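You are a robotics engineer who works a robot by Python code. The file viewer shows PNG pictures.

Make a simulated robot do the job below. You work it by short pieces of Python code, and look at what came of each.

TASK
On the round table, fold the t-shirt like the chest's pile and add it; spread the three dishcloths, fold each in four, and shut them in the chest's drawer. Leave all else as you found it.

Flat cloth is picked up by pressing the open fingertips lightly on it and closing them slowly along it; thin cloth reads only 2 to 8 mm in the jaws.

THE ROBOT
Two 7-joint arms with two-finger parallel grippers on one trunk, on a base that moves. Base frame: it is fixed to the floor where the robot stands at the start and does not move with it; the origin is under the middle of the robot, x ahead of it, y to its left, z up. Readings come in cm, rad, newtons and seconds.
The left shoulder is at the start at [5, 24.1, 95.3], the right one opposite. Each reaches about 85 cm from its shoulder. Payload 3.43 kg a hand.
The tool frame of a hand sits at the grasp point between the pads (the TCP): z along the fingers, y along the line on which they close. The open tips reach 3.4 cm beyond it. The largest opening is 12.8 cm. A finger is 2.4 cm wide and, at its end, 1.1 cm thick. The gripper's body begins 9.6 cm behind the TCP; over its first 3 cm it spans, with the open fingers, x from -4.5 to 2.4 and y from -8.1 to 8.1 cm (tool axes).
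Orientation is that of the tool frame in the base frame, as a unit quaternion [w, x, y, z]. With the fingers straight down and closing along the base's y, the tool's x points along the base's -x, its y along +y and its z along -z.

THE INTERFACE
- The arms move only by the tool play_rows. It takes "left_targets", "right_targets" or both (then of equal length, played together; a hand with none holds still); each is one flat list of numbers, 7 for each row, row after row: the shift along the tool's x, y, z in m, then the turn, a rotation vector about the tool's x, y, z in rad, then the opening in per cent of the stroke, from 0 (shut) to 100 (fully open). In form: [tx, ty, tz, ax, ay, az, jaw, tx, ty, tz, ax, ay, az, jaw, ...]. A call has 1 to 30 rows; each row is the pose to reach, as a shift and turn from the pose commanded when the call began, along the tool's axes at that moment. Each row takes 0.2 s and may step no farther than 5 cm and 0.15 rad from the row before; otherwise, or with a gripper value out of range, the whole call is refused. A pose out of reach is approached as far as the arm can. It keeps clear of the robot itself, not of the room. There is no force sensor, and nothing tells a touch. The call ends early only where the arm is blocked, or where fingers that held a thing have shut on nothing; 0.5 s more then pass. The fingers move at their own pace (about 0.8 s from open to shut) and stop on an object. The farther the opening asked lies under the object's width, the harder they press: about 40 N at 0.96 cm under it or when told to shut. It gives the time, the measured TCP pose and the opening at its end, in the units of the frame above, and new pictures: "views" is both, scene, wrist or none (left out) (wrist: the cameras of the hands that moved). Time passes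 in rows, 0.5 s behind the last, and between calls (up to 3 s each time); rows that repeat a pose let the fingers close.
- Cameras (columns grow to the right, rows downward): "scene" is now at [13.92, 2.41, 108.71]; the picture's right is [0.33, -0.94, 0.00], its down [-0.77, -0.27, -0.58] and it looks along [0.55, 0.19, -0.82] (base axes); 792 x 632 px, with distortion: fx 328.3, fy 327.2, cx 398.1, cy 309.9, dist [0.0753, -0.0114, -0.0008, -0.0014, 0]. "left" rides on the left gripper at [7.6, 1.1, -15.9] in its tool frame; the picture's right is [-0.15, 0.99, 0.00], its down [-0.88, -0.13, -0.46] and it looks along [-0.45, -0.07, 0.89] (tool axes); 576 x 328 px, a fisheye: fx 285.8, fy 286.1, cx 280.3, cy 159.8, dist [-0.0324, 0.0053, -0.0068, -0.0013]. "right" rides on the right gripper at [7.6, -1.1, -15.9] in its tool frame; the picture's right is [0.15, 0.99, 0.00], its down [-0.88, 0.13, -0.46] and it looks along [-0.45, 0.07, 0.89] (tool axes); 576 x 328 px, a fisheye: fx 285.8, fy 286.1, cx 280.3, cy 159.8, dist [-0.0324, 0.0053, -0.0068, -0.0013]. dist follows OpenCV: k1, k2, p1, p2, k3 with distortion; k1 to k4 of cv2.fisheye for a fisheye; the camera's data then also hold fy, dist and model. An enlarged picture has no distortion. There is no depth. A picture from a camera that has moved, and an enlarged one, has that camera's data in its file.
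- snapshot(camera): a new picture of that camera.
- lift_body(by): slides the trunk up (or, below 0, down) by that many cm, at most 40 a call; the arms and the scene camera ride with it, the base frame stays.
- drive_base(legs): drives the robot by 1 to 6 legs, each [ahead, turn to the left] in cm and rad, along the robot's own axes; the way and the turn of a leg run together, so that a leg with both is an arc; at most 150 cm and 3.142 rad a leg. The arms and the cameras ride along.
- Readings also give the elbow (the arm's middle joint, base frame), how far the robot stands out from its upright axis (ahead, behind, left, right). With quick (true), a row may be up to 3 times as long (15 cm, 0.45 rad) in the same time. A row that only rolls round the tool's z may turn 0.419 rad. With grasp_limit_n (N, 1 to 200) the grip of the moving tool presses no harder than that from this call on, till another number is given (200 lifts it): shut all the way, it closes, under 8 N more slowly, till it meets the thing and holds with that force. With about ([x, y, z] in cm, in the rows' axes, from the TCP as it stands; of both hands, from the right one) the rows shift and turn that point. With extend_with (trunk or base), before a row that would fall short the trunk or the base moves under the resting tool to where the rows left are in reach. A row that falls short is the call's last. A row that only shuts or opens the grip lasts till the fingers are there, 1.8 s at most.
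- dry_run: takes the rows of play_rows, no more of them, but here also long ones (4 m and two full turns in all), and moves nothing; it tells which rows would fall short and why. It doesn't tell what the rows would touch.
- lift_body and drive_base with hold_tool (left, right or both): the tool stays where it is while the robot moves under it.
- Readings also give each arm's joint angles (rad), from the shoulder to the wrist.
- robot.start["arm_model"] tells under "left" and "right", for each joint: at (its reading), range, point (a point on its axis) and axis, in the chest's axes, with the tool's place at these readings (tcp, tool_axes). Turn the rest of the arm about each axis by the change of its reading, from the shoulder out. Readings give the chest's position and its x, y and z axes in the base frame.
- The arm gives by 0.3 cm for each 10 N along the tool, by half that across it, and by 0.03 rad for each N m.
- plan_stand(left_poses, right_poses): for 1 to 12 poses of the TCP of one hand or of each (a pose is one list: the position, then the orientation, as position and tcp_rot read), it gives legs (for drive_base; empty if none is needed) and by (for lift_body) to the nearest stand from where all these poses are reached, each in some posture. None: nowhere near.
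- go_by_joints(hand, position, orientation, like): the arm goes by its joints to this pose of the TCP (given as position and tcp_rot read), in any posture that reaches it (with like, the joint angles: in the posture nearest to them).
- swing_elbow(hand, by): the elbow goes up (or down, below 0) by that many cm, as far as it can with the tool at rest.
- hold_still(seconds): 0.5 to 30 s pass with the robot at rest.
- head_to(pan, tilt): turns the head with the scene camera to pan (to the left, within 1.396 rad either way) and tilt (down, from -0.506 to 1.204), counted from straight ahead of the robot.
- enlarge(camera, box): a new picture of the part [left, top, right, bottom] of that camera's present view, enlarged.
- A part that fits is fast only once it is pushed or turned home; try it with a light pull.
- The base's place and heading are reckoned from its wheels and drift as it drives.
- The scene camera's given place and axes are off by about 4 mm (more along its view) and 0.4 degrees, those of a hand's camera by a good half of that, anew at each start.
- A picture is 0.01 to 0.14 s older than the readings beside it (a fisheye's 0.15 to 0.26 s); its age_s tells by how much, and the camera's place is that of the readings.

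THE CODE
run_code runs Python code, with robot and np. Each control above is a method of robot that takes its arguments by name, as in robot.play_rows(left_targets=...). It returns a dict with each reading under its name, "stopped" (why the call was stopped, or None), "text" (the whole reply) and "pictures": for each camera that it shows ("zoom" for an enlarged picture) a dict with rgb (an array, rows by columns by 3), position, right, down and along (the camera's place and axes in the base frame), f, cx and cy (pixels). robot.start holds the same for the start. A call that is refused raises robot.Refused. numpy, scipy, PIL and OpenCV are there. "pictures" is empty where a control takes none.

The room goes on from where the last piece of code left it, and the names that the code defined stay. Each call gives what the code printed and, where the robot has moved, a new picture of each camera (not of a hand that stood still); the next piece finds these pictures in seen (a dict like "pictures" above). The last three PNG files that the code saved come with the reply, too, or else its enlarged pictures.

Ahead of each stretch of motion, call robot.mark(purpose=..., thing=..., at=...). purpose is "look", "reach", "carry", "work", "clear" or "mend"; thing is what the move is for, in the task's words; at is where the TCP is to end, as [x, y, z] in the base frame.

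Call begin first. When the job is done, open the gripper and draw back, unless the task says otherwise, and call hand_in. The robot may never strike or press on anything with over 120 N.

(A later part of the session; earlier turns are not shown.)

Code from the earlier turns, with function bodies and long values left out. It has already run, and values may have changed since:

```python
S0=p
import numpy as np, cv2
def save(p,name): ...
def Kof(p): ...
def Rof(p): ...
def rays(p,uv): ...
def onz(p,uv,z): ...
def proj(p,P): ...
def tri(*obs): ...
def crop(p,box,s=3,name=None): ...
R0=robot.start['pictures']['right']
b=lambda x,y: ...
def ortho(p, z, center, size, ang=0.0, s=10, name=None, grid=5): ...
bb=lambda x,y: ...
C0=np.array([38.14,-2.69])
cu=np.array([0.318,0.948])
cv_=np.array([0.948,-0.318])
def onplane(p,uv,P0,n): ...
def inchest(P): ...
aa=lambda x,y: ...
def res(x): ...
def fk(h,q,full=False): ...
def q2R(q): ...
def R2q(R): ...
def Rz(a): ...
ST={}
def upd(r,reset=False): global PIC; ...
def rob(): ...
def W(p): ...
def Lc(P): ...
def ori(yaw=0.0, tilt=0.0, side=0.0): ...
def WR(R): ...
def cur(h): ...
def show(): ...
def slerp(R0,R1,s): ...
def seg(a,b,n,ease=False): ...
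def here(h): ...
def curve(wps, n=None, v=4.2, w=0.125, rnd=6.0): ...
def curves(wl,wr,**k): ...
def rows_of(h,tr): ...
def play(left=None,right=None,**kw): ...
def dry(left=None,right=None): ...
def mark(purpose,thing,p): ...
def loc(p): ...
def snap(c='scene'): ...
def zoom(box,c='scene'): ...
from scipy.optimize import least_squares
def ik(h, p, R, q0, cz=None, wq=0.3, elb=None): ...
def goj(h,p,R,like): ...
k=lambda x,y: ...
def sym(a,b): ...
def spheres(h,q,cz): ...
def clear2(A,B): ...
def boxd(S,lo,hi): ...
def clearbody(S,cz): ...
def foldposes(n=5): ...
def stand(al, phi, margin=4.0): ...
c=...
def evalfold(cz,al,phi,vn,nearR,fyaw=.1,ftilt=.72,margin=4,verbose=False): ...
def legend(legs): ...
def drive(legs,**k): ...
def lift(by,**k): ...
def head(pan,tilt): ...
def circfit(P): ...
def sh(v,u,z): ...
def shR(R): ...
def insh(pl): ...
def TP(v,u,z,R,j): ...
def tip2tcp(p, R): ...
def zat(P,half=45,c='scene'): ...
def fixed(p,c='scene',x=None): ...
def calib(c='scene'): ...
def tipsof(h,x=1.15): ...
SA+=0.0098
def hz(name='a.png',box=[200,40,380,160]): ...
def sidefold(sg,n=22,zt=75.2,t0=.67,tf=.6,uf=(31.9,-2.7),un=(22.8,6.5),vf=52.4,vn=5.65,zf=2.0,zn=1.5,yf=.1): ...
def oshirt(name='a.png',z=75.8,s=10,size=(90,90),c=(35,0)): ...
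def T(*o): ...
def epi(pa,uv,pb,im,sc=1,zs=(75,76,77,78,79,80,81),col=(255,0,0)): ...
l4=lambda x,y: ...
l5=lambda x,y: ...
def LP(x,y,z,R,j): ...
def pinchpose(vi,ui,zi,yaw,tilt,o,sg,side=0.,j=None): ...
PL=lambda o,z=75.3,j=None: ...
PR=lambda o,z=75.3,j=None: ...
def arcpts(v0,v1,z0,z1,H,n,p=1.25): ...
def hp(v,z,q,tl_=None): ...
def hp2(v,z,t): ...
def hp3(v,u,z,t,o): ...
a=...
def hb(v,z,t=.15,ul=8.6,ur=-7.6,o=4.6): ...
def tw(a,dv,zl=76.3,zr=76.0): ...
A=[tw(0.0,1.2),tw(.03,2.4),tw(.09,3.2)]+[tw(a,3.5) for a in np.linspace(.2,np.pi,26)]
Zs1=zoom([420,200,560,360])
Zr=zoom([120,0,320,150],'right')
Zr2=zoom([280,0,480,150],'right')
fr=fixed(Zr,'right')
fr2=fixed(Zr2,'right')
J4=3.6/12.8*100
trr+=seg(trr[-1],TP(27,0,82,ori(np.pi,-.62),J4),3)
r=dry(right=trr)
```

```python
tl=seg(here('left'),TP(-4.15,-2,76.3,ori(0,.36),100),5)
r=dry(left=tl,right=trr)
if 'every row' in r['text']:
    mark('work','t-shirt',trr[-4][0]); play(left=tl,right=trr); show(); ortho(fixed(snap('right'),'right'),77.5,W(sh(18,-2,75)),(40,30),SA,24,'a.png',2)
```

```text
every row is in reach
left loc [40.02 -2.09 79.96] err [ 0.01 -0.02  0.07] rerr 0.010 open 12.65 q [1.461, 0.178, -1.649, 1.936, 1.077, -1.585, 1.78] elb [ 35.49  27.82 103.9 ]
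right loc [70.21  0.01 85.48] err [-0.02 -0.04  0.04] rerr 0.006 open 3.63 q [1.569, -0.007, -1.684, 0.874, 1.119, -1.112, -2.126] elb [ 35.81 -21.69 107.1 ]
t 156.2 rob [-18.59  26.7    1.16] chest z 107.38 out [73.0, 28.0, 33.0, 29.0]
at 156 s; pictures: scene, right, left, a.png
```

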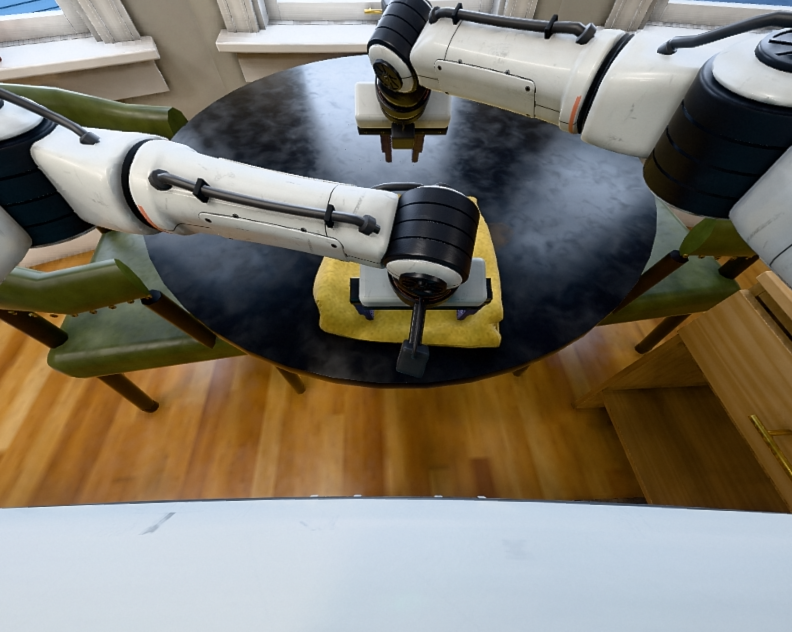

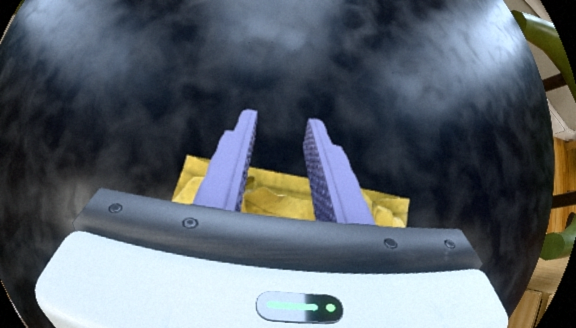

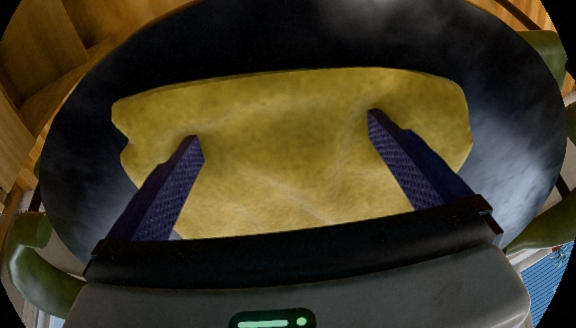

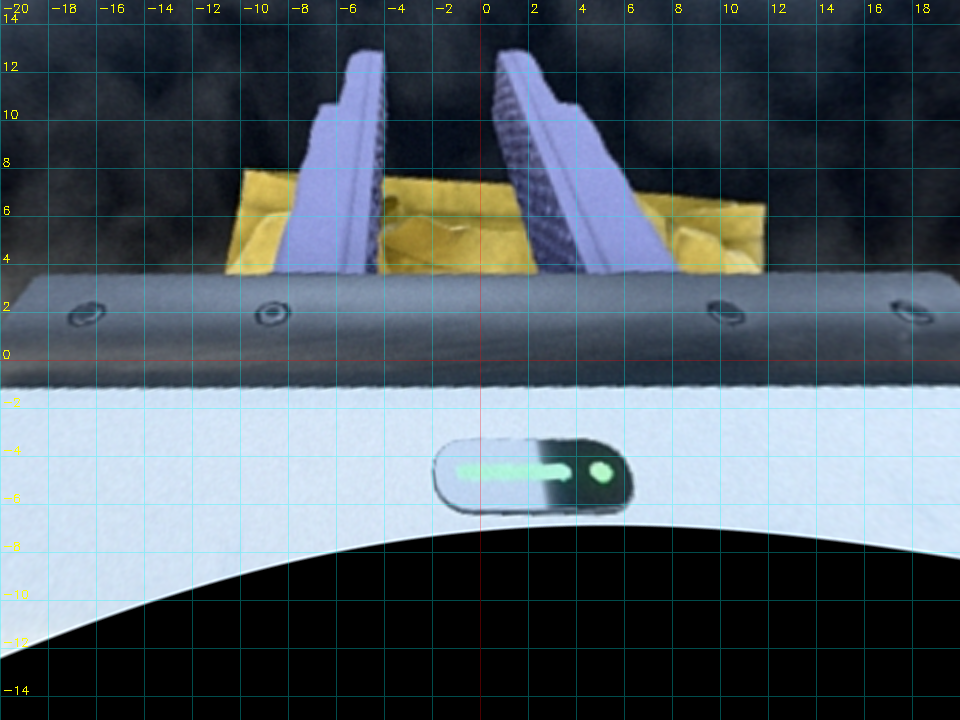

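```python
J6=6/12.8*100
tl,trr=curves([here('left'),TP(-4,0,82,ori(0,.36),90),TP(5,13,85,ori(-.2,.5),J6),TP(16,17,85,ori(-.3,.65),J6)],
 [here('right'),TP(22,-12,87,ori(2.2,0),J6),TP(18,-19,87,ori(1.2,.3),J6),TP(15,-21,85,ori(.3,.65),J6)],w=.135,rnd=4)
print(len(tl)); r=dry(left=tl,right=trr)
if 'every row' in r['text']:
    mark('reach','t-shirt',tl[-1][0]); play(left=tl,right=trr); show(); oshirt(c=(10,-2),size=(50,50),s=17,z=77); Za=zat(sh(18,-2,77),85); save(Za,'b.png')
```

```text
25
right hand would fall short: row 8, 9, 10, 11 (row 8: joint 4 at its end (1 is at the shoulder); short by 1.5 cm and 0.122 rad; another posture of the arm reaches the last pose; with extend_with the robot looks for a place from which the rows are in reach)
at 156 s; pictures: scene
```

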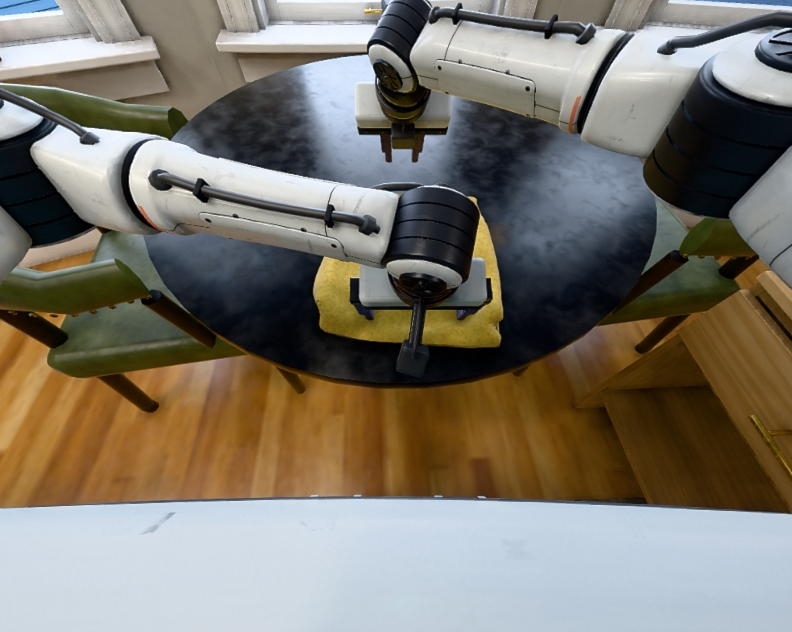

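```python
Rm=ori(.15,.6)@Rz(-1.6); print(Rm[:,0])
tl,trr=curves([here('left'),TP(-4,0,82,ori(0,.36),90),TP(5,13,85,ori(-.2,.5),J6),TP(16,17,85,ori(-.3,.65),J6)],
 [here('right'),TP(21,-13,86,Rm,J6),TP(15,-21,85,ori(.3,.65),J6)],w=.138,rnd=4)
print(len(tl)); r=dry(left=tl,right=trr)
if 'every row' in r['text']:
    mark('reach','t-shirt',tl[-1][0]); play(left=tl,right=trr); show(); oshirt(c=(10,-2),size=(50,50),s=17,z=77); Za=zat(sh(18,-2,77),85); save(Za,'b.png')
```

```text
[ 0.17 -0.98  0.02]
22
every row is in reach
left loc [59.16 17.43 88.42] err [0.05 0.08 0.02] rerr 0.003 open 5.96 q [1.532, 0.822, -1.538, 1.812, 1.1, -1.096, 0.801] elb [ 27.37  45.66 106.9 ]
right loc [ 58.2  -21.39  88.45] err [-0.06 -0.05  0.05] rerr 0.006 open 5.84 q [1.23, 0.908, -1.152, 1.857, 1.044, -1.227, 0.611] elb [ 24.4  -47.29 101.6 ]
t 161.2 rob [-18.59  26.7    1.16] chest z 107.72 out [63.0, 28.0, 52.0, 54.0]
at 161 s; pictures: scene, right, left, a.png, b.png
```

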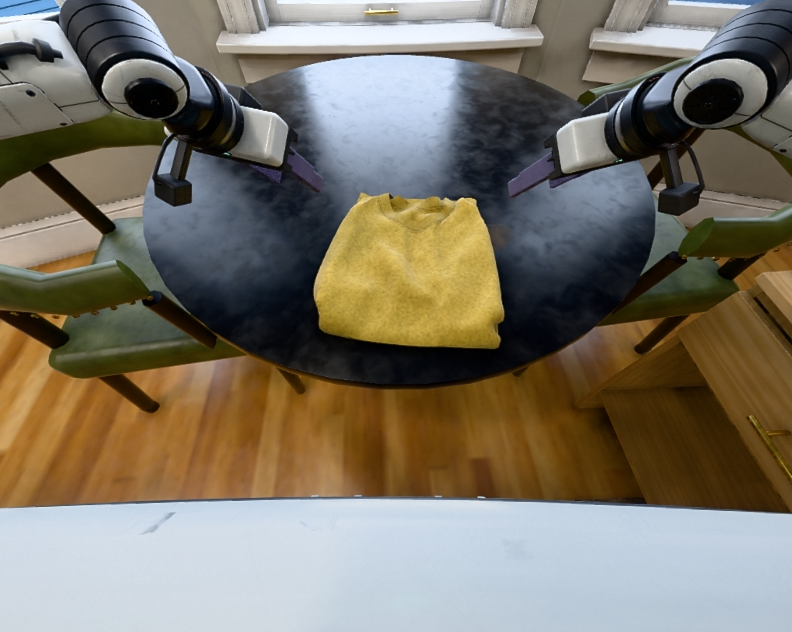

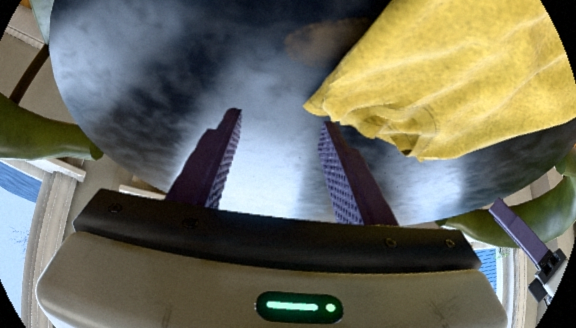

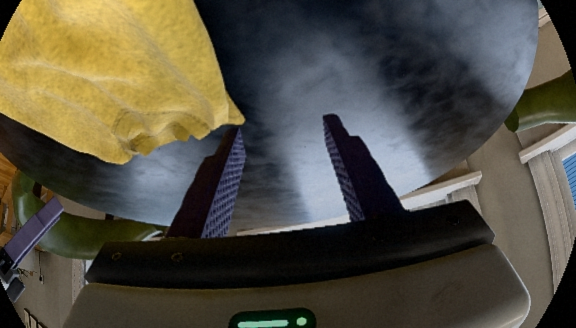

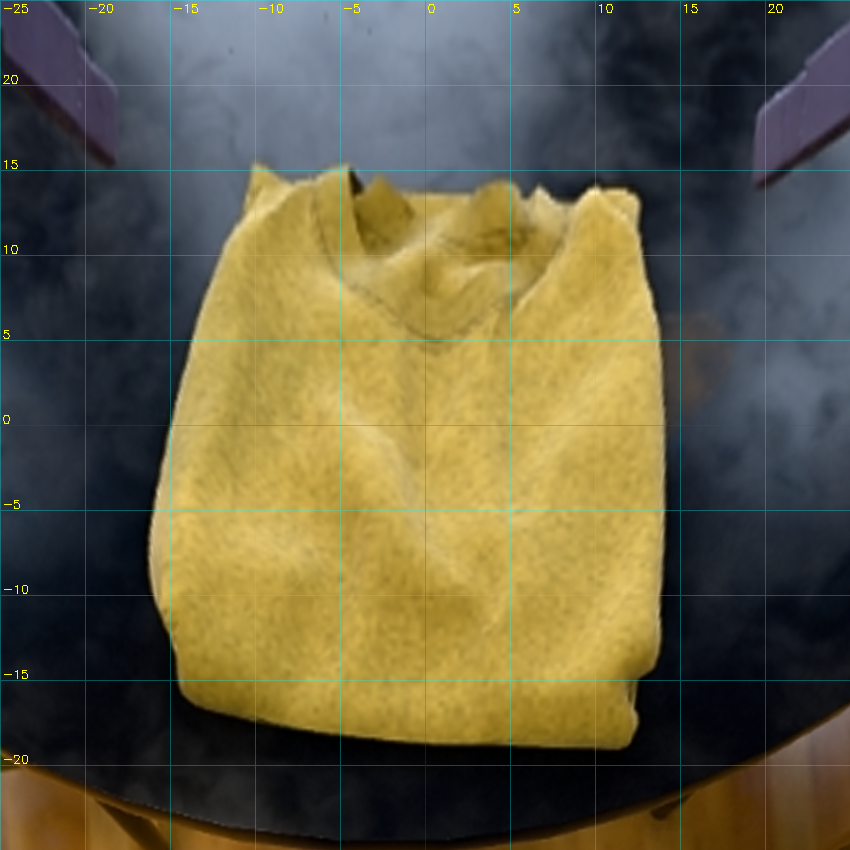

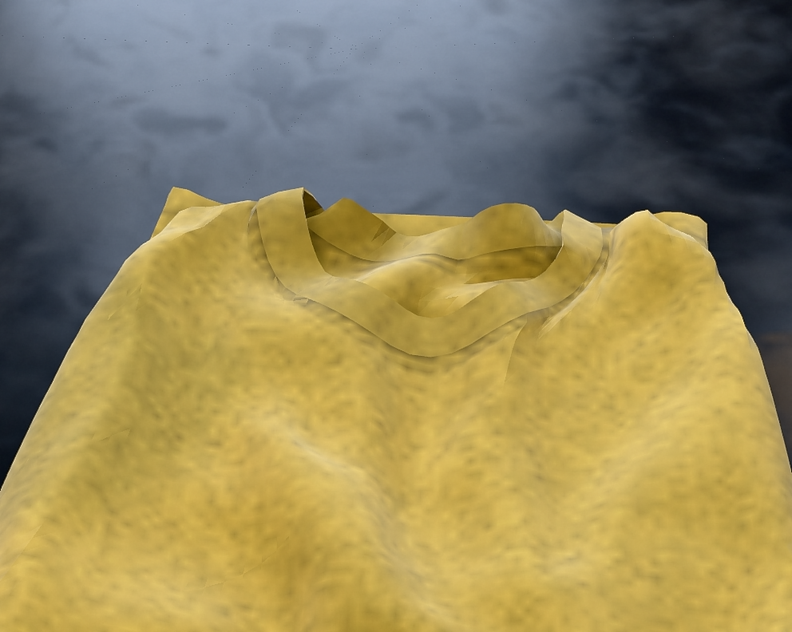

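```python
PL=lambda o,z,sd,j=None:pinchpose(19.0,5.4,z,-.36,.62,o,1,-sd,j); PR=lambda o,z,sd,j=None:pinchpose(18.3,-11.3,z,.22,.62,o,-1,sd,j)
tl,trr=curves([here('left'),PL(6.2,80.5,.22),PL(6.2,78.8,.22)],[here('right'),PR(5.4,80.5,.25),PR(5.4,78.8,.25)],rnd=3)
r=dry(left=tl+[PL(6.2,76,.22),PL(1.2,75.6,.38)],right=trr+[PR(5.4,76,.25),PR(1.2,75.6,.38)])
if 'every row' in r['text']:
    mark('reach','t-shirt',tl[-1][0]); play(left=tl,right=trr); show(); Zl,Zr=hz(box=[170,0,400,160]); Za=zat(sh(20,-3,77),75); save(Za,'b.png')
    for h,f in(('left',PL(6.2,76,.22)),('right',PR(5.4,76,.25))):
        print([insh(f[0]+f[1]@np.array([1.15,s*f[2]*.064,3.4])) for s in(1,-1)])
```

```text
every row is in reach
left loc [63.98  9.14 81.7 ] err [-0.02 -0.02  0.08] rerr 0.005 open 6.26 q [1.4, 0.572, -1.527, 1.405, 1.342, -0.85, 0.447] elb [ 31.58  39.42 102.8 ]
right loc [ 62.81 -14.83  81.63] err [ 0.01 -0.05  0.02] rerr 0.003 open 5.54 q [1.161, 0.696, -1.185, 1.522, 1.175, -1.009, 0.461] elb [ 27.95 -42.39  98.1 ]
t 162.5 rob [-18.59  26.7    1.16] chest z 107.38 out [68.0, 28.0, 46.0, 50.0]
[array([21.87, 10.79, 74.9 ]), array([19. ,  5.4, 76. ])]
[array([ 18.3, -11.3,  76. ]), array([ 20.2 , -16.24,  74.91])]
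at 162 s; pictures: scene, right, left, a.png, b.png
```

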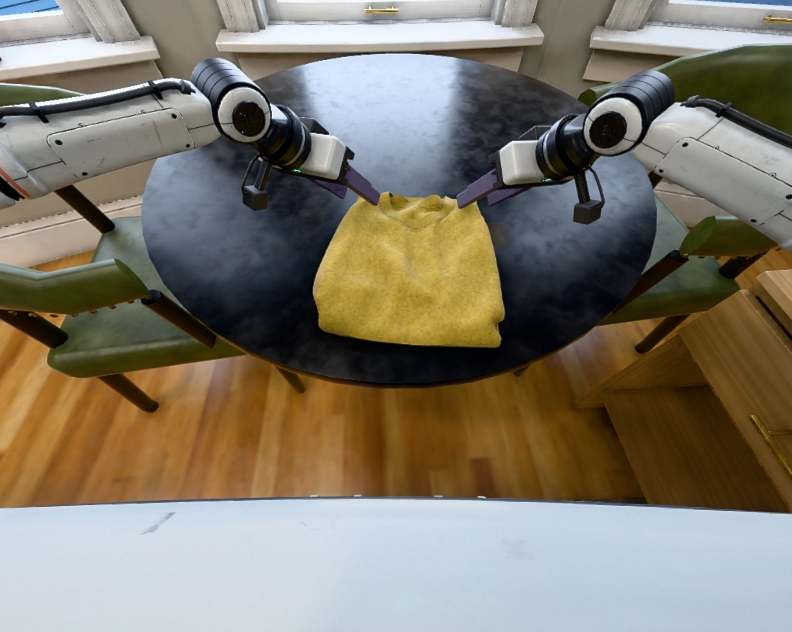

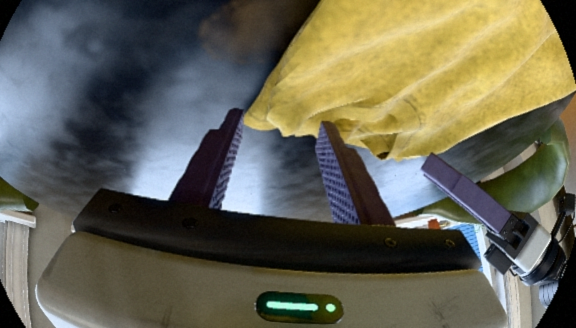

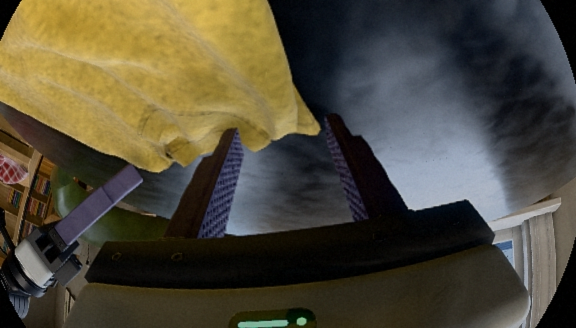

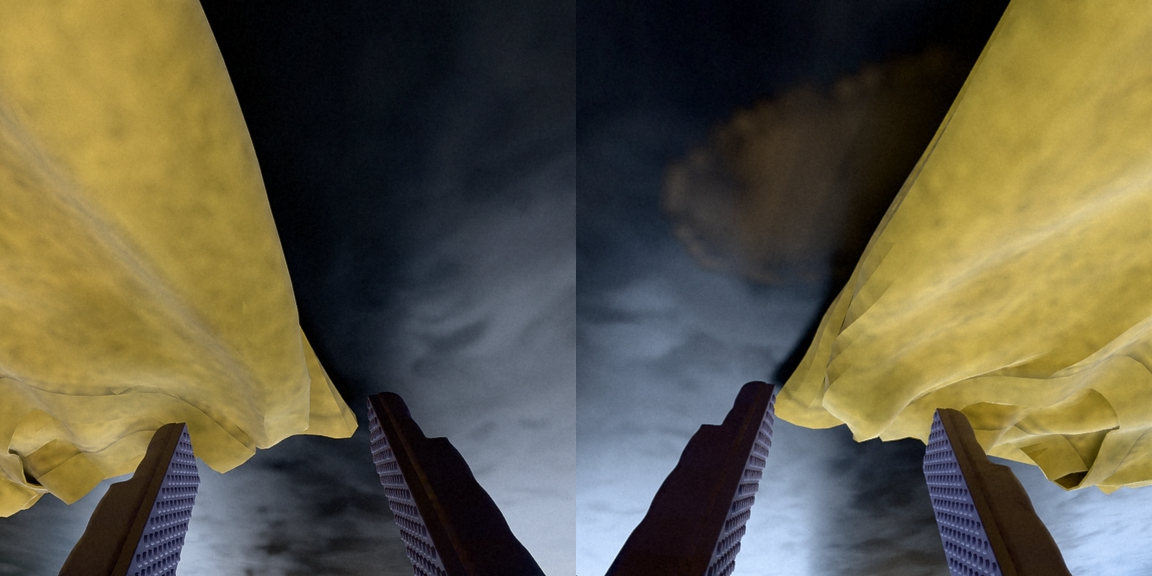

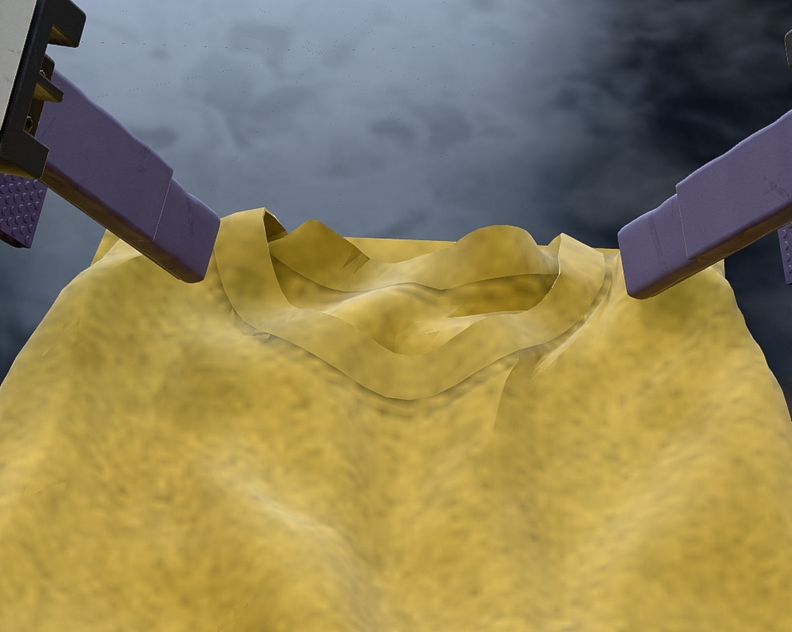

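```python
tl=seg(here('left'),PL(6.2,76,.22),3)+[PL(6.2,75.95,.22)]; trr=seg(here('right'),PR(5.4,76,.25),3)+[PR(5.4,75.95,.25)]
for s in np.linspace(0,1,9)[1:]:
    for (o0,s0,P,t) in((6.2,.22,PL,tl),(5.4,.25,PR,trr)):
        o_=o0+(2.0-o0)*s; sd=s0+(.38-s0)*s
        zi=max(75.7,74.93+o_*np.sin(sd)*np.cos(.62)); t.append(P(o_,zi,sd))
tl+=[PL(1.3,75.7,.38,0)]*4; trr+=[PR(1.3,75.7,.38,0)]*4
play(left=tl,right=trr); show(); Zl,Zr=hz(box=[170,0,400,160]); Za=zat(sh(20,-3,77),75); save(Za,'b.png')
```

```text
left loc [63.21  7.37 79.08] err [ 0.02 -0.07  0.34] rerr 0.007 open 0.69 q [1.283, 0.557, -1.443, 1.311, 1.543, -0.784, 0.178] elb [31.2  39.04 99.9 ]
right loc [ 62.22 -13.19  79.1 ] err [-0.07  0.07  0.36] rerr 0.005 open 0.67 q [1.077, 0.686, -1.148, 1.461, 1.306, -0.908, 0.298] elb [ 27.3  -42.13  96.2 ]
t 165.9 rob [-18.59  26.7    1.16] chest z 107.38 out [66.0, 28.0, 46.0, 50.0]
at 166 s; pictures: scene, right, left, a.png, b.png
```

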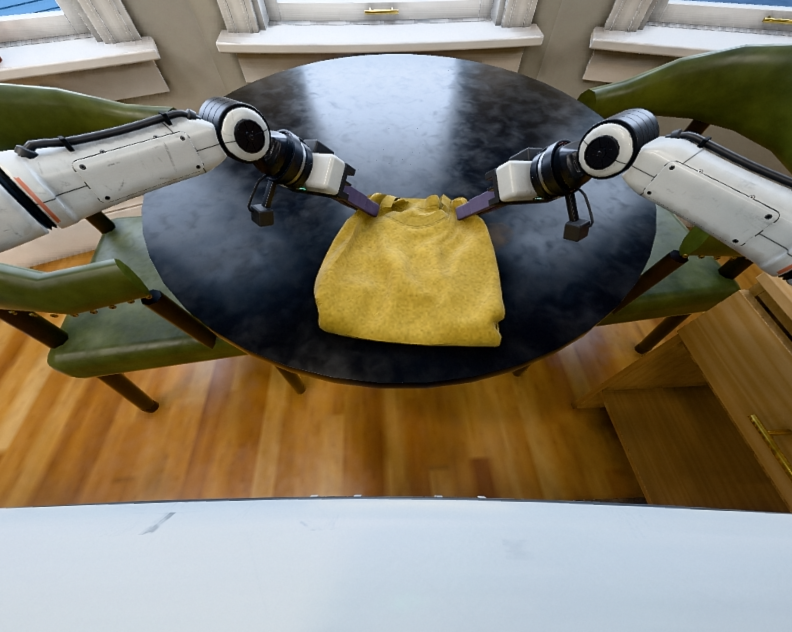

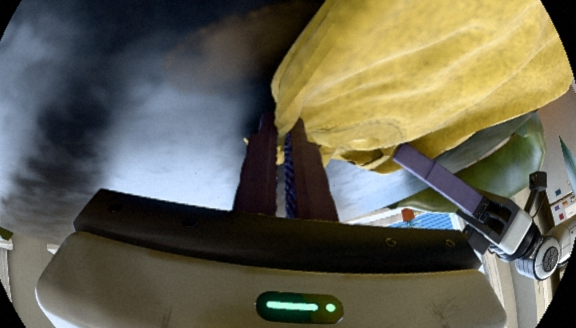

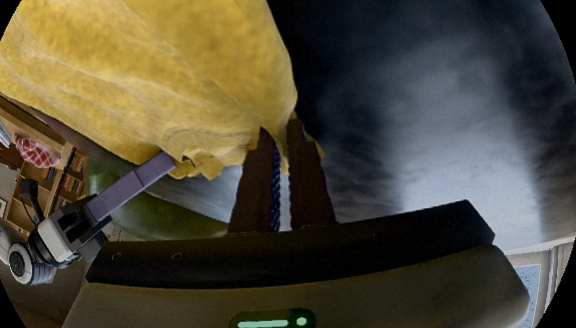

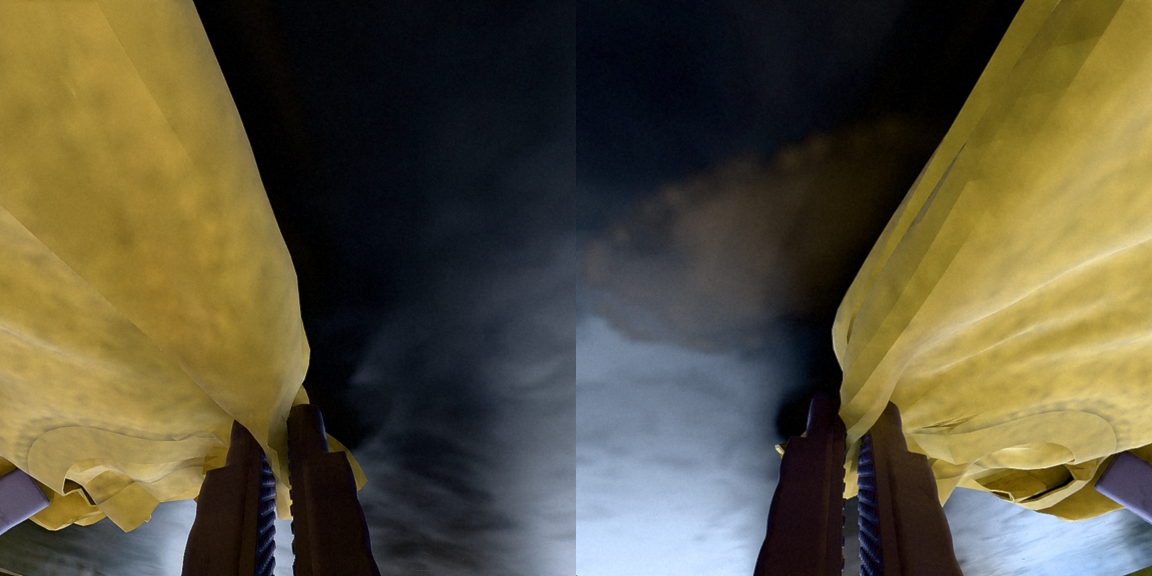

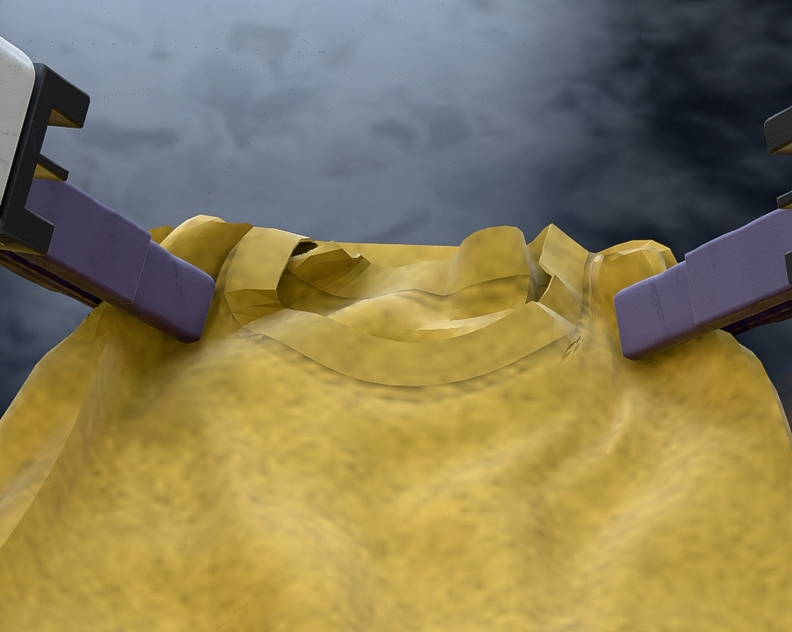

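```python
def hc(v,z,t,sd=.3,yaw=0.,uc=-3.0,half=8.75):
    d=np.array([-np.sin(yaw),np.cos(yaw)])*half
    return TP(v+d[0],uc+d[1],z,ori(-.29+yaw,t,-sd),0),TP(v-d[0],uc-d[1],z,ori(.29+yaw,t,sd),0)
w=[hc(17.5,80,.66,.36,-.045),hc(10,93,.75,.32,-.03,-2)]
tl,trr=curves([here('left')]+[x[0] for x in w],[here('right')]+[x[1] for x in w],v=2.8,rnd=3)
mark('carry','t-shirt',tl[-1][0]); play(left=tl,right=trr); show()
```

```text
left loc [53.54  8.19 96.17] err [-0.    0.01  0.02] rerr 0.005 open 0.62 q [1.578, 0.838, -1.405, 1.969, 1.323, -0.983, 0.775] elb [ 27.07  46.02 107.8 ]
right loc [ 52.96 -12.13  96.2 ] err [-0.05  0.01  0.05] rerr 0.002 open 0.64 q [1.278, 0.897, -1.033, 2.026, 1.258, -1.169, 0.691] elb [ 24.91 -47.07 102.3 ]
t 167.9 rob [-18.59  26.7    1.16] chest z 107.27 out [57.0, 28.0, 52.0, 54.0]
at 168 s; pictures: scene, right, left
```

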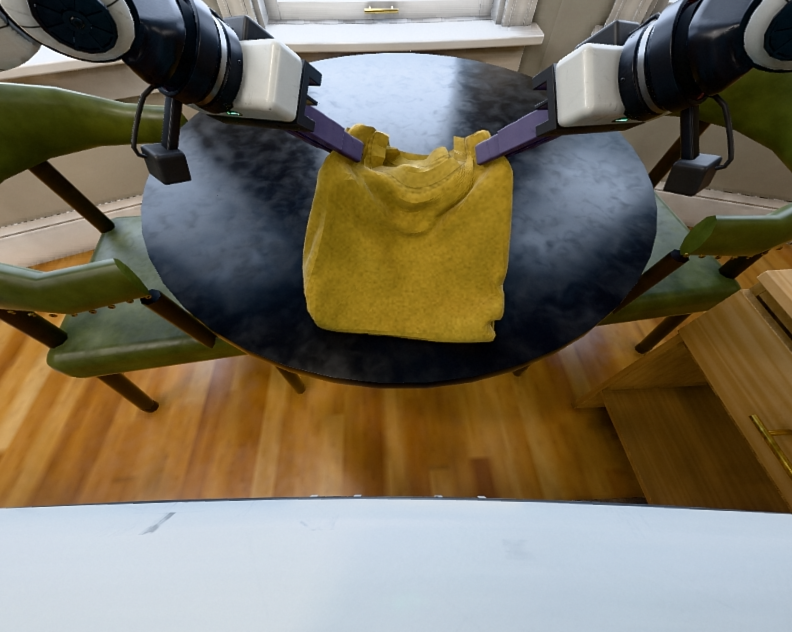

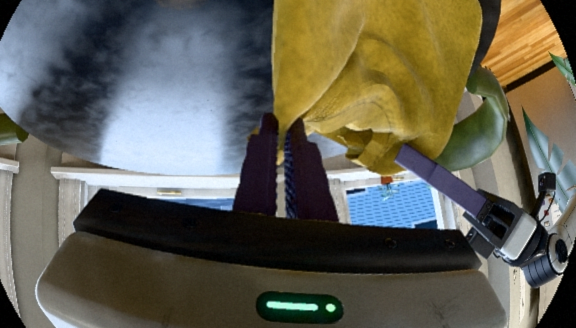

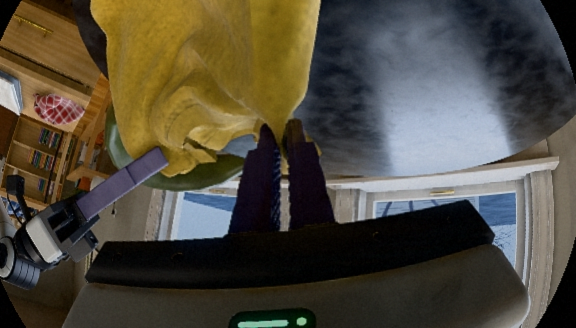

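```python
w=[hc(2,107,.85,.28,0,0),hc(1,116,.9,.26,0,0.2)]
tl,trr=curves([here('left')]+[x[0] for x in w],[here('right')]+[x[1] for x in w],v=3,rnd=4)
r=dry(left=tl,right=trr); assert 'every row' in r['text']
mark('carry','t-shirt',tl[-1][0]); play(left=tl,right=trr); show(); save(snap(),'a.png')
```

```text
every row is in reach
left loc [ 43.59  10.31 118.92] err [-0.1  -0.   -0.02] rerr 0.007 open 0.62 q [2.016, 0.862, -1.11, 2.066, 1.625, -1.391, 0.939] elb [ 23.88  46.67 117.5 ]
right loc [ 43.7   -9.93 119.  ] err [-0.08 -0.    0.06] rerr 0.003 open 0.64 q [1.791, 0.75, -0.827, 2.051, 1.524, -1.587, 0.923] elb [ 27.64 -43.94 113.9 ]
t 170.6 rob [-18.59  26.7    1.16] chest z 107.46 out [47.0, 28.0, 53.0, 51.0]
at 171 s; pictures: scene, right, left, a.png
```

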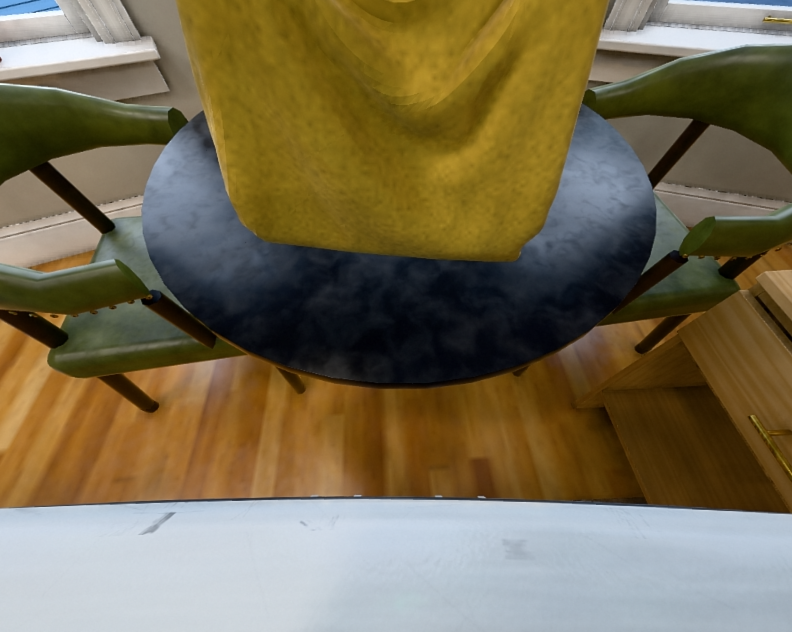

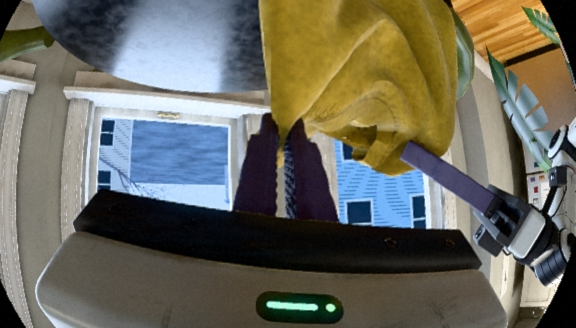

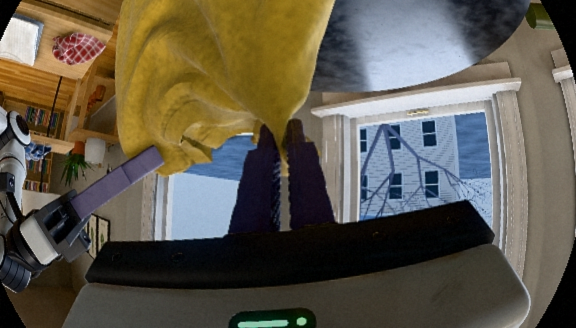

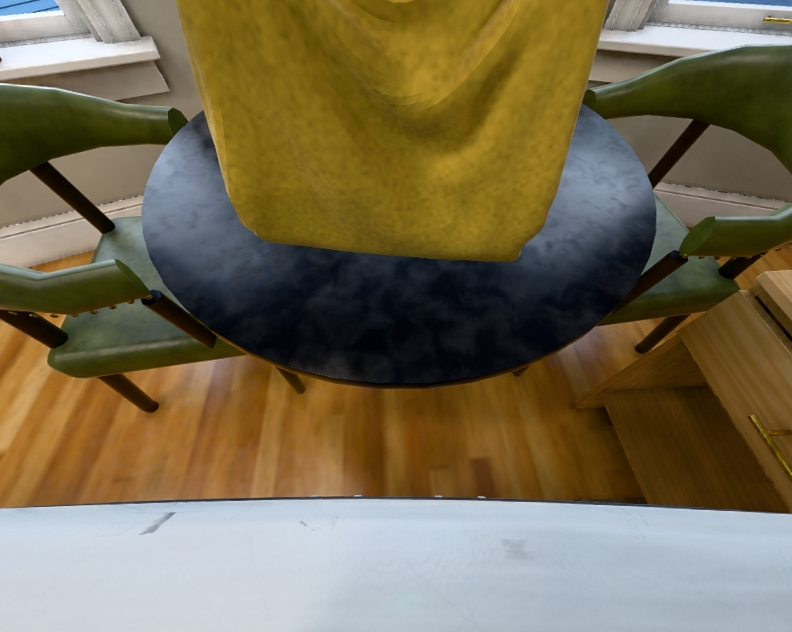

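```python
lib10='''
def legs_to(tgt,arc=10.,back=False):
    x,y,a=rob(); d=Rz(-a)[:2,:2]@(np.array(tgt[:2])-[x,y]); tg=np.r_[d,tgt[2]-a]; sg=-1 if back else 1
    a0=np.arctan2(sg*d[1],sg*d[0])
    s=least_squares(lambda v:(legend([[0,v[0]],[v[1],0],[sg*arc,v[2]]])-tg)*[1,1,50],[a0,sg*(np.hypot(*d)-arc),tg[2]-a0])
    return [[0,s.x[0]],[s.x[1],0],[sg*arc,s.x[2]]]
'''
open('lib.py','a').write(lib10); exec(lib10)
tg=np.r_[C0+17.2*cu-40*cv_,-0.324]; lg=legs_to(tg,12); print(lg)
robot.mark(purpose='carry',thing='t-shirt',at=[47,12.4,119])
drive(lg); show(); S13=snap()
```

```text
[[0, np.float64(-1.0792381868052208)], [np.float64(12.49297453190796), 0], [12, np.float64(-0.4087618131947793)]]
left loc [ 44.03  10.21 118.91] err [0. 0. 0.] rerr 0.000 open 0.62 q [2.016, 0.859, -1.108, 2.065, 1.621, -1.393, 0.942] elb [ 24.39  46.56 117.5 ]
right loc [ 44.14  -9.97 118.94] err [0. 0. 0.] rerr 0.000 open 0.62 q [1.805, 0.757, -0.846, 2.053, 1.525, -1.571, 0.925] elb [ 27.66 -44.21 114.1 ]
t 176.1 rob [ 5.15 26.42 -0.32] chest z 107.4 out [48.0, 28.0, 53.0, 52.0]
at 176 s; pictures: scene, right, left
```

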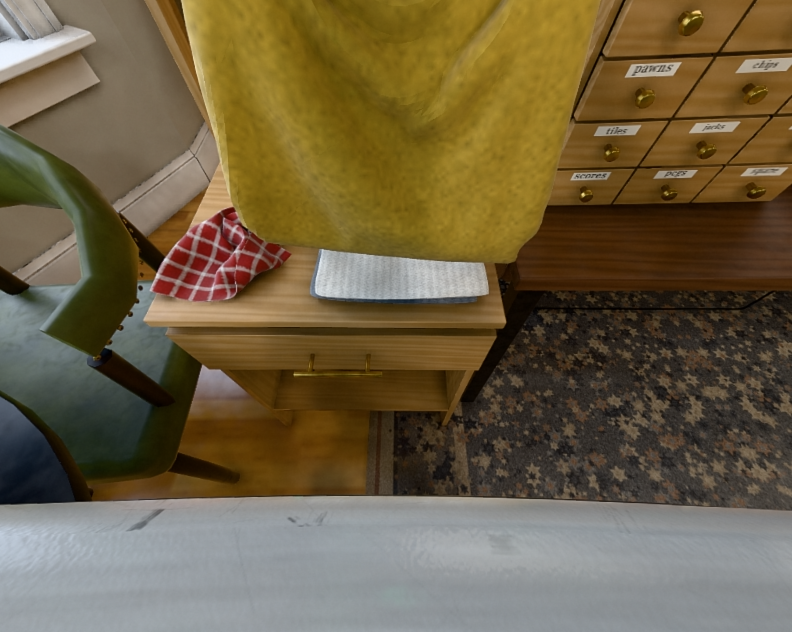

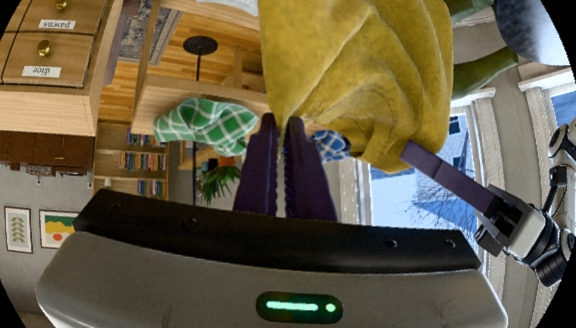

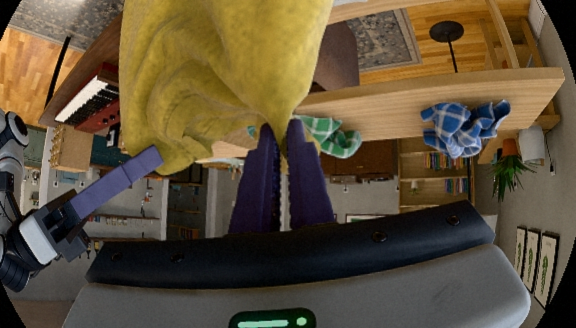

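```python
Za=zoom([290,230,530,350]); save(Za,'a.png')
s=loc(fixed(S13))
print('chest front',onz(s,[(144,321),(506,323)],75))
f0=fixed(S0); fR0=fixed(R0,'right')
print('start:',[inchest(x) for x in (tri((f0,c(916,802)),(fR0,a(318,158)))[0],tri((f0,c(916,660)),(fR0,a(368,337)))[0],tri((f0,c(416,398)),(fR0,a(893,640)))[0])] if callable(c) and callable(a) else '')
for z in(77.5,78,78.5,79): print(z,onz(s,[(315,295),(489,295),(400,299)],z).ravel())
print('shelf',onz(loc(fixed(seen['left'],'left')),[(566,80),(330,100)],108.2),onz(loc(fixed(seen['right'],'right')),[(136,90),(262,92)],108.2))
print('hanging bottom',[onplane(s,uv,(44.5,0,0),(1,0,0)) for uv in[(255,238),(400,255),(515,261),(225,190),(545,215)]])
```

```text
chest front [[ 40.82  38.99  75.  ]
 [ 40.85 -16.57  75.  ]]
start: 
77.5 [ 44.24  13.4   77.5   44.46 -13.85  77.5   43.6    0.1   77.5 ]
78 [ 43.89  13.24  78.    44.11 -13.68  78.    43.26   0.11  78.  ]
78.5 [ 43.54  13.09  78.5   43.76 -13.51  78.5   42.92   0.11  78.5 ]
79 [ 43.19  12.93  79.    43.41 -13.35  79.    42.57   0.11  79.  ]
shelf [[ 61.62  38.09 108.2 ]
 [ 61.04   5.85 108.2 ]] [[ 63.29 -17.85 108.2 ]
 [ 58.25  -2.89 108.2 ]]
hanging bottom [array([44.5 , 18.28, 89.43]), array([44.5 ,  0.17, 86.63]), array([ 44.5 , -15.45,  85.49]), array([44.5 , 18.79, 96.4 ]), array([ 44.5 , -16.39,  93.41])]
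at 179 s; pictures: a.png
```

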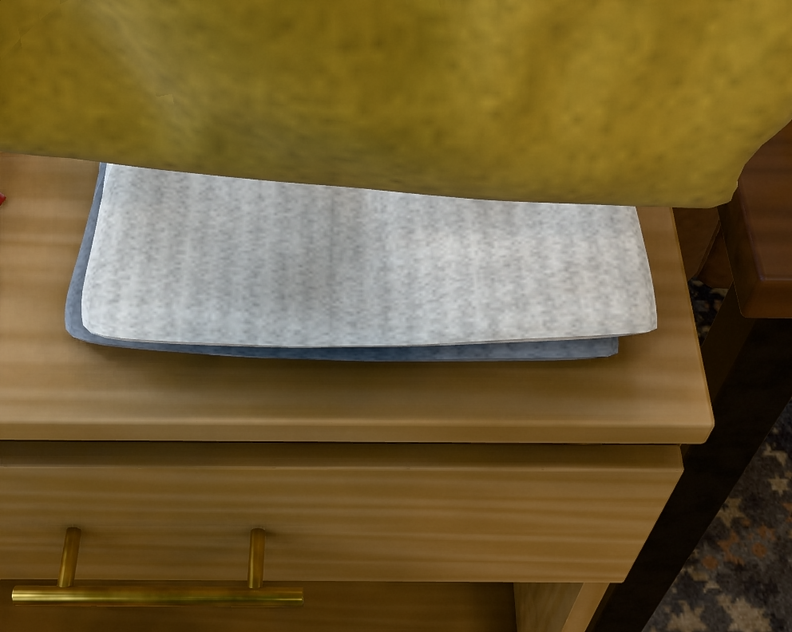

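```python
def hl_(x,z,t,sd=.28,yaw=.03,yc=-.9,half=8.85,j=0):
    d=np.array([-np.sin(yaw),np.cos(yaw)])*half
    return LP(x+d[0],yc+d[1],z,ori(-.29+yaw,t,-sd),j),LP(x-d[0],yc-d[1],z,ori(.29+yaw,t,sd),j)
w=[hl_(46.5,108,.9),hl_(47.5,103.5,.88),hl_(55,96.5,.82)]
tl,trr=curves([here('left')]+[x[0] for x in w],[here('right')]+[x[1] for x in w],v=2.2,rnd=4)
e=hl_(70.3,81.2,.72,.3)
r=dry(left=tl+seg(tl[-1],e[0],5),right=trr+seg(trr[-1],e[1],5)); assert 'every row' in r['text']
for h,pp in(('left',e[0]),('right',e[1])):
    q,er,el=ik(h,pp[0],pp[1],ST[h+'_joint angles']); print(h,er,el,boxd(spheres(h,q,107.4),(62,-17,106.5),(88,39,108.3)))
mark('carry','t-shirt',e[0][0]); play(left=tl,right=trr); show(); Za=zoom([270,150,550,350]); save(Za,'a.png')
```

```text
every row is in reach
left 0.0013854368338862698 [ 32.39  37.78 102.1 ] 2.3446171785566072
right 0.001637253079201006 [ 31.75 -37.23  98.58] 3.3824598748049466
left loc [53.37  9.3  99.58] err [-0.05  0.03  0.01] rerr 0.004 open 0.62 q [1.623, 0.869, -1.372, 2.059, 1.22, -1.051, 0.916] elb [ 26.76  46.61 109.  ]
right loc [ 54.01 -11.13  99.64] err [-0.03  0.02  0.07] rerr 0.003 open 0.62 q [1.34, 0.864, -1.028, 2.012, 1.255, -1.171, 0.667] elb [ 26.16 -46.48 103.6 ]
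t 182.1 rob [ 5.18 26.41 -0.32] chest z 107.45 out [57.0, 28.0, 53.0, 54.0]
at 182 s; pictures: scene, right, left, a.png
```

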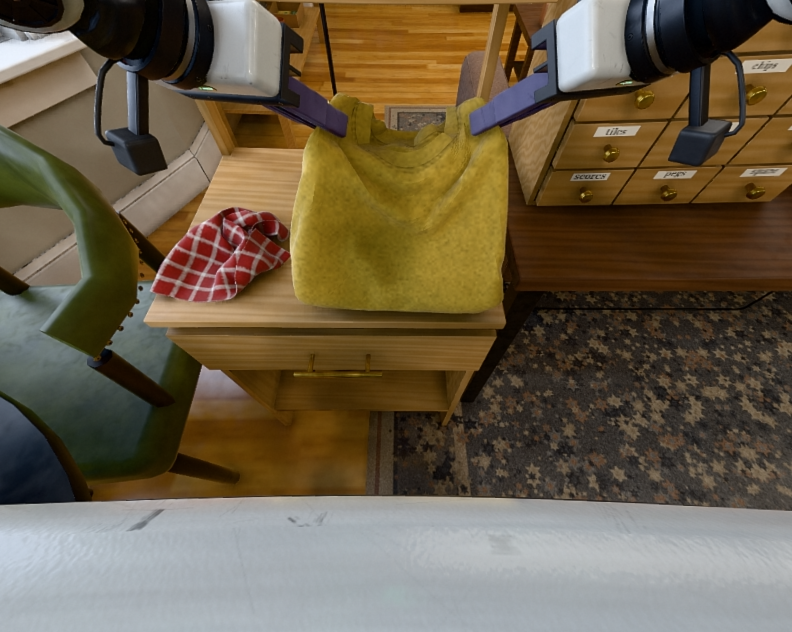

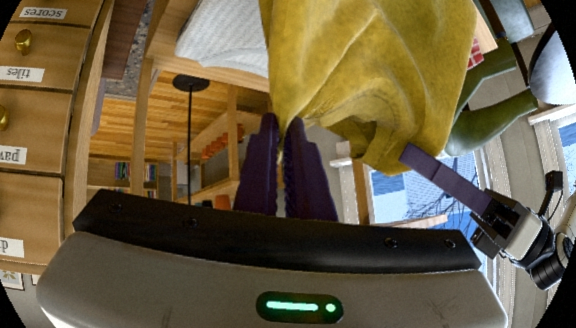

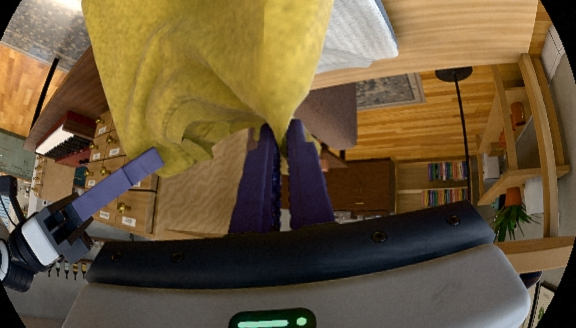

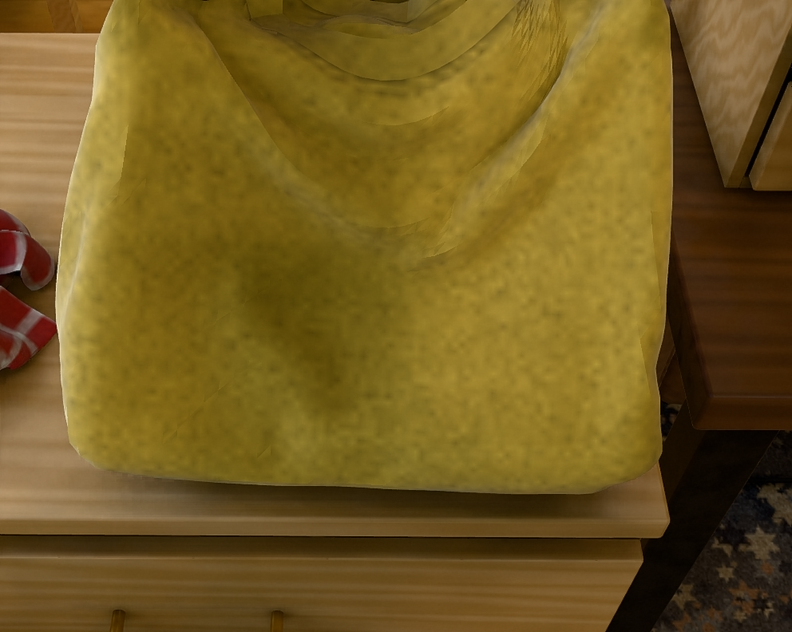

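```python
w=[hl_(62.5,95.3,.84),hl_(67,88.5,.84),hl_(69.3,84,.84)]
tl,trr=curves([here('left')]+[x[0] for x in w],[here('right')]+[x[1] for x in w],v=2.0,rnd=3)
def shelfclear(h,tr,lo=(62,-17,106.5),hi=(88,39,108.3)):
    q=ST[h+'_joint angles']; out=[]
    for p,R,j in tr:
        q,er,el=ik(h,p,R,q); out.append(boxd(spheres(h,q,ST['chest position'][2]),lo,hi))
    return np.array(out).round(1)
cl=shelfclear('left',tl); cr=shelfclear('right',trr); print(cl,cr)
if min(cl.min(),cr.min())>1.5:
    play(left=tl,right=trr); show(); Za=zoom([270,130,550,350]); save(Za,'a.png')
```

```text
[7.3 5.6 3.8 2.  0.8 0.7 1.2 2.3 3.3 3.7 4.2 4.6] [7.2 5.6 4.1 2.8 2.  1.6 1.5 2.  2.9 3.3 4.  4.5]
at 182 s; pictures: none, as the robot has not moved
```

```python
w=[hl_(62,93.3,.93),hl_(67,87.3,.9),hl_(69.3,84,.86)]
tl,trr=curves([here('left')]+[x[0] for x in w],[here('right')]+[x[1] for x in w],v=2.0,rnd=3)
cl=shelfclear('left',tl); cr=shelfclear('right',trr); print(cl,cr)
if min(cl.min(),cr.min())>2:
    play(left=tl,right=trr); show(); Za=zoom([270,130,550,350]); save(Za,'a.png')
```

```text
[7.5 6.1 4.7 3.7 3.2 3.2 3.8 4.7 5.  4.9 5. ] [7.3 6.1 5.1 4.3 4.  3.8 3.8 4.3 4.7 4.7 4.9]
left loc [67.52  9.3  87.07] err [-0.09  0.01  0.07] rerr 0.004 open 0.62 q [1.4, 0.634, -1.487, 1.475, 1.162, -0.677, 0.583] elb [ 31.12  40.99 103.  ]
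right loc [ 68.13 -11.16  87.08] err [-0.09  0.02  0.08] rerr 0.004 open 0.62 q [1.175, 0.609, -1.112, 1.408, 1.201, -0.838, 0.25] elb [ 29.8  -40.24  97.9 ]
t 184.9 rob [ 5.18 26.41 -0.32] chest z 107.31 out [71.0, 28.0, 47.0, 48.0]
at 185 s; pictures: scene, right, left, a.png
```

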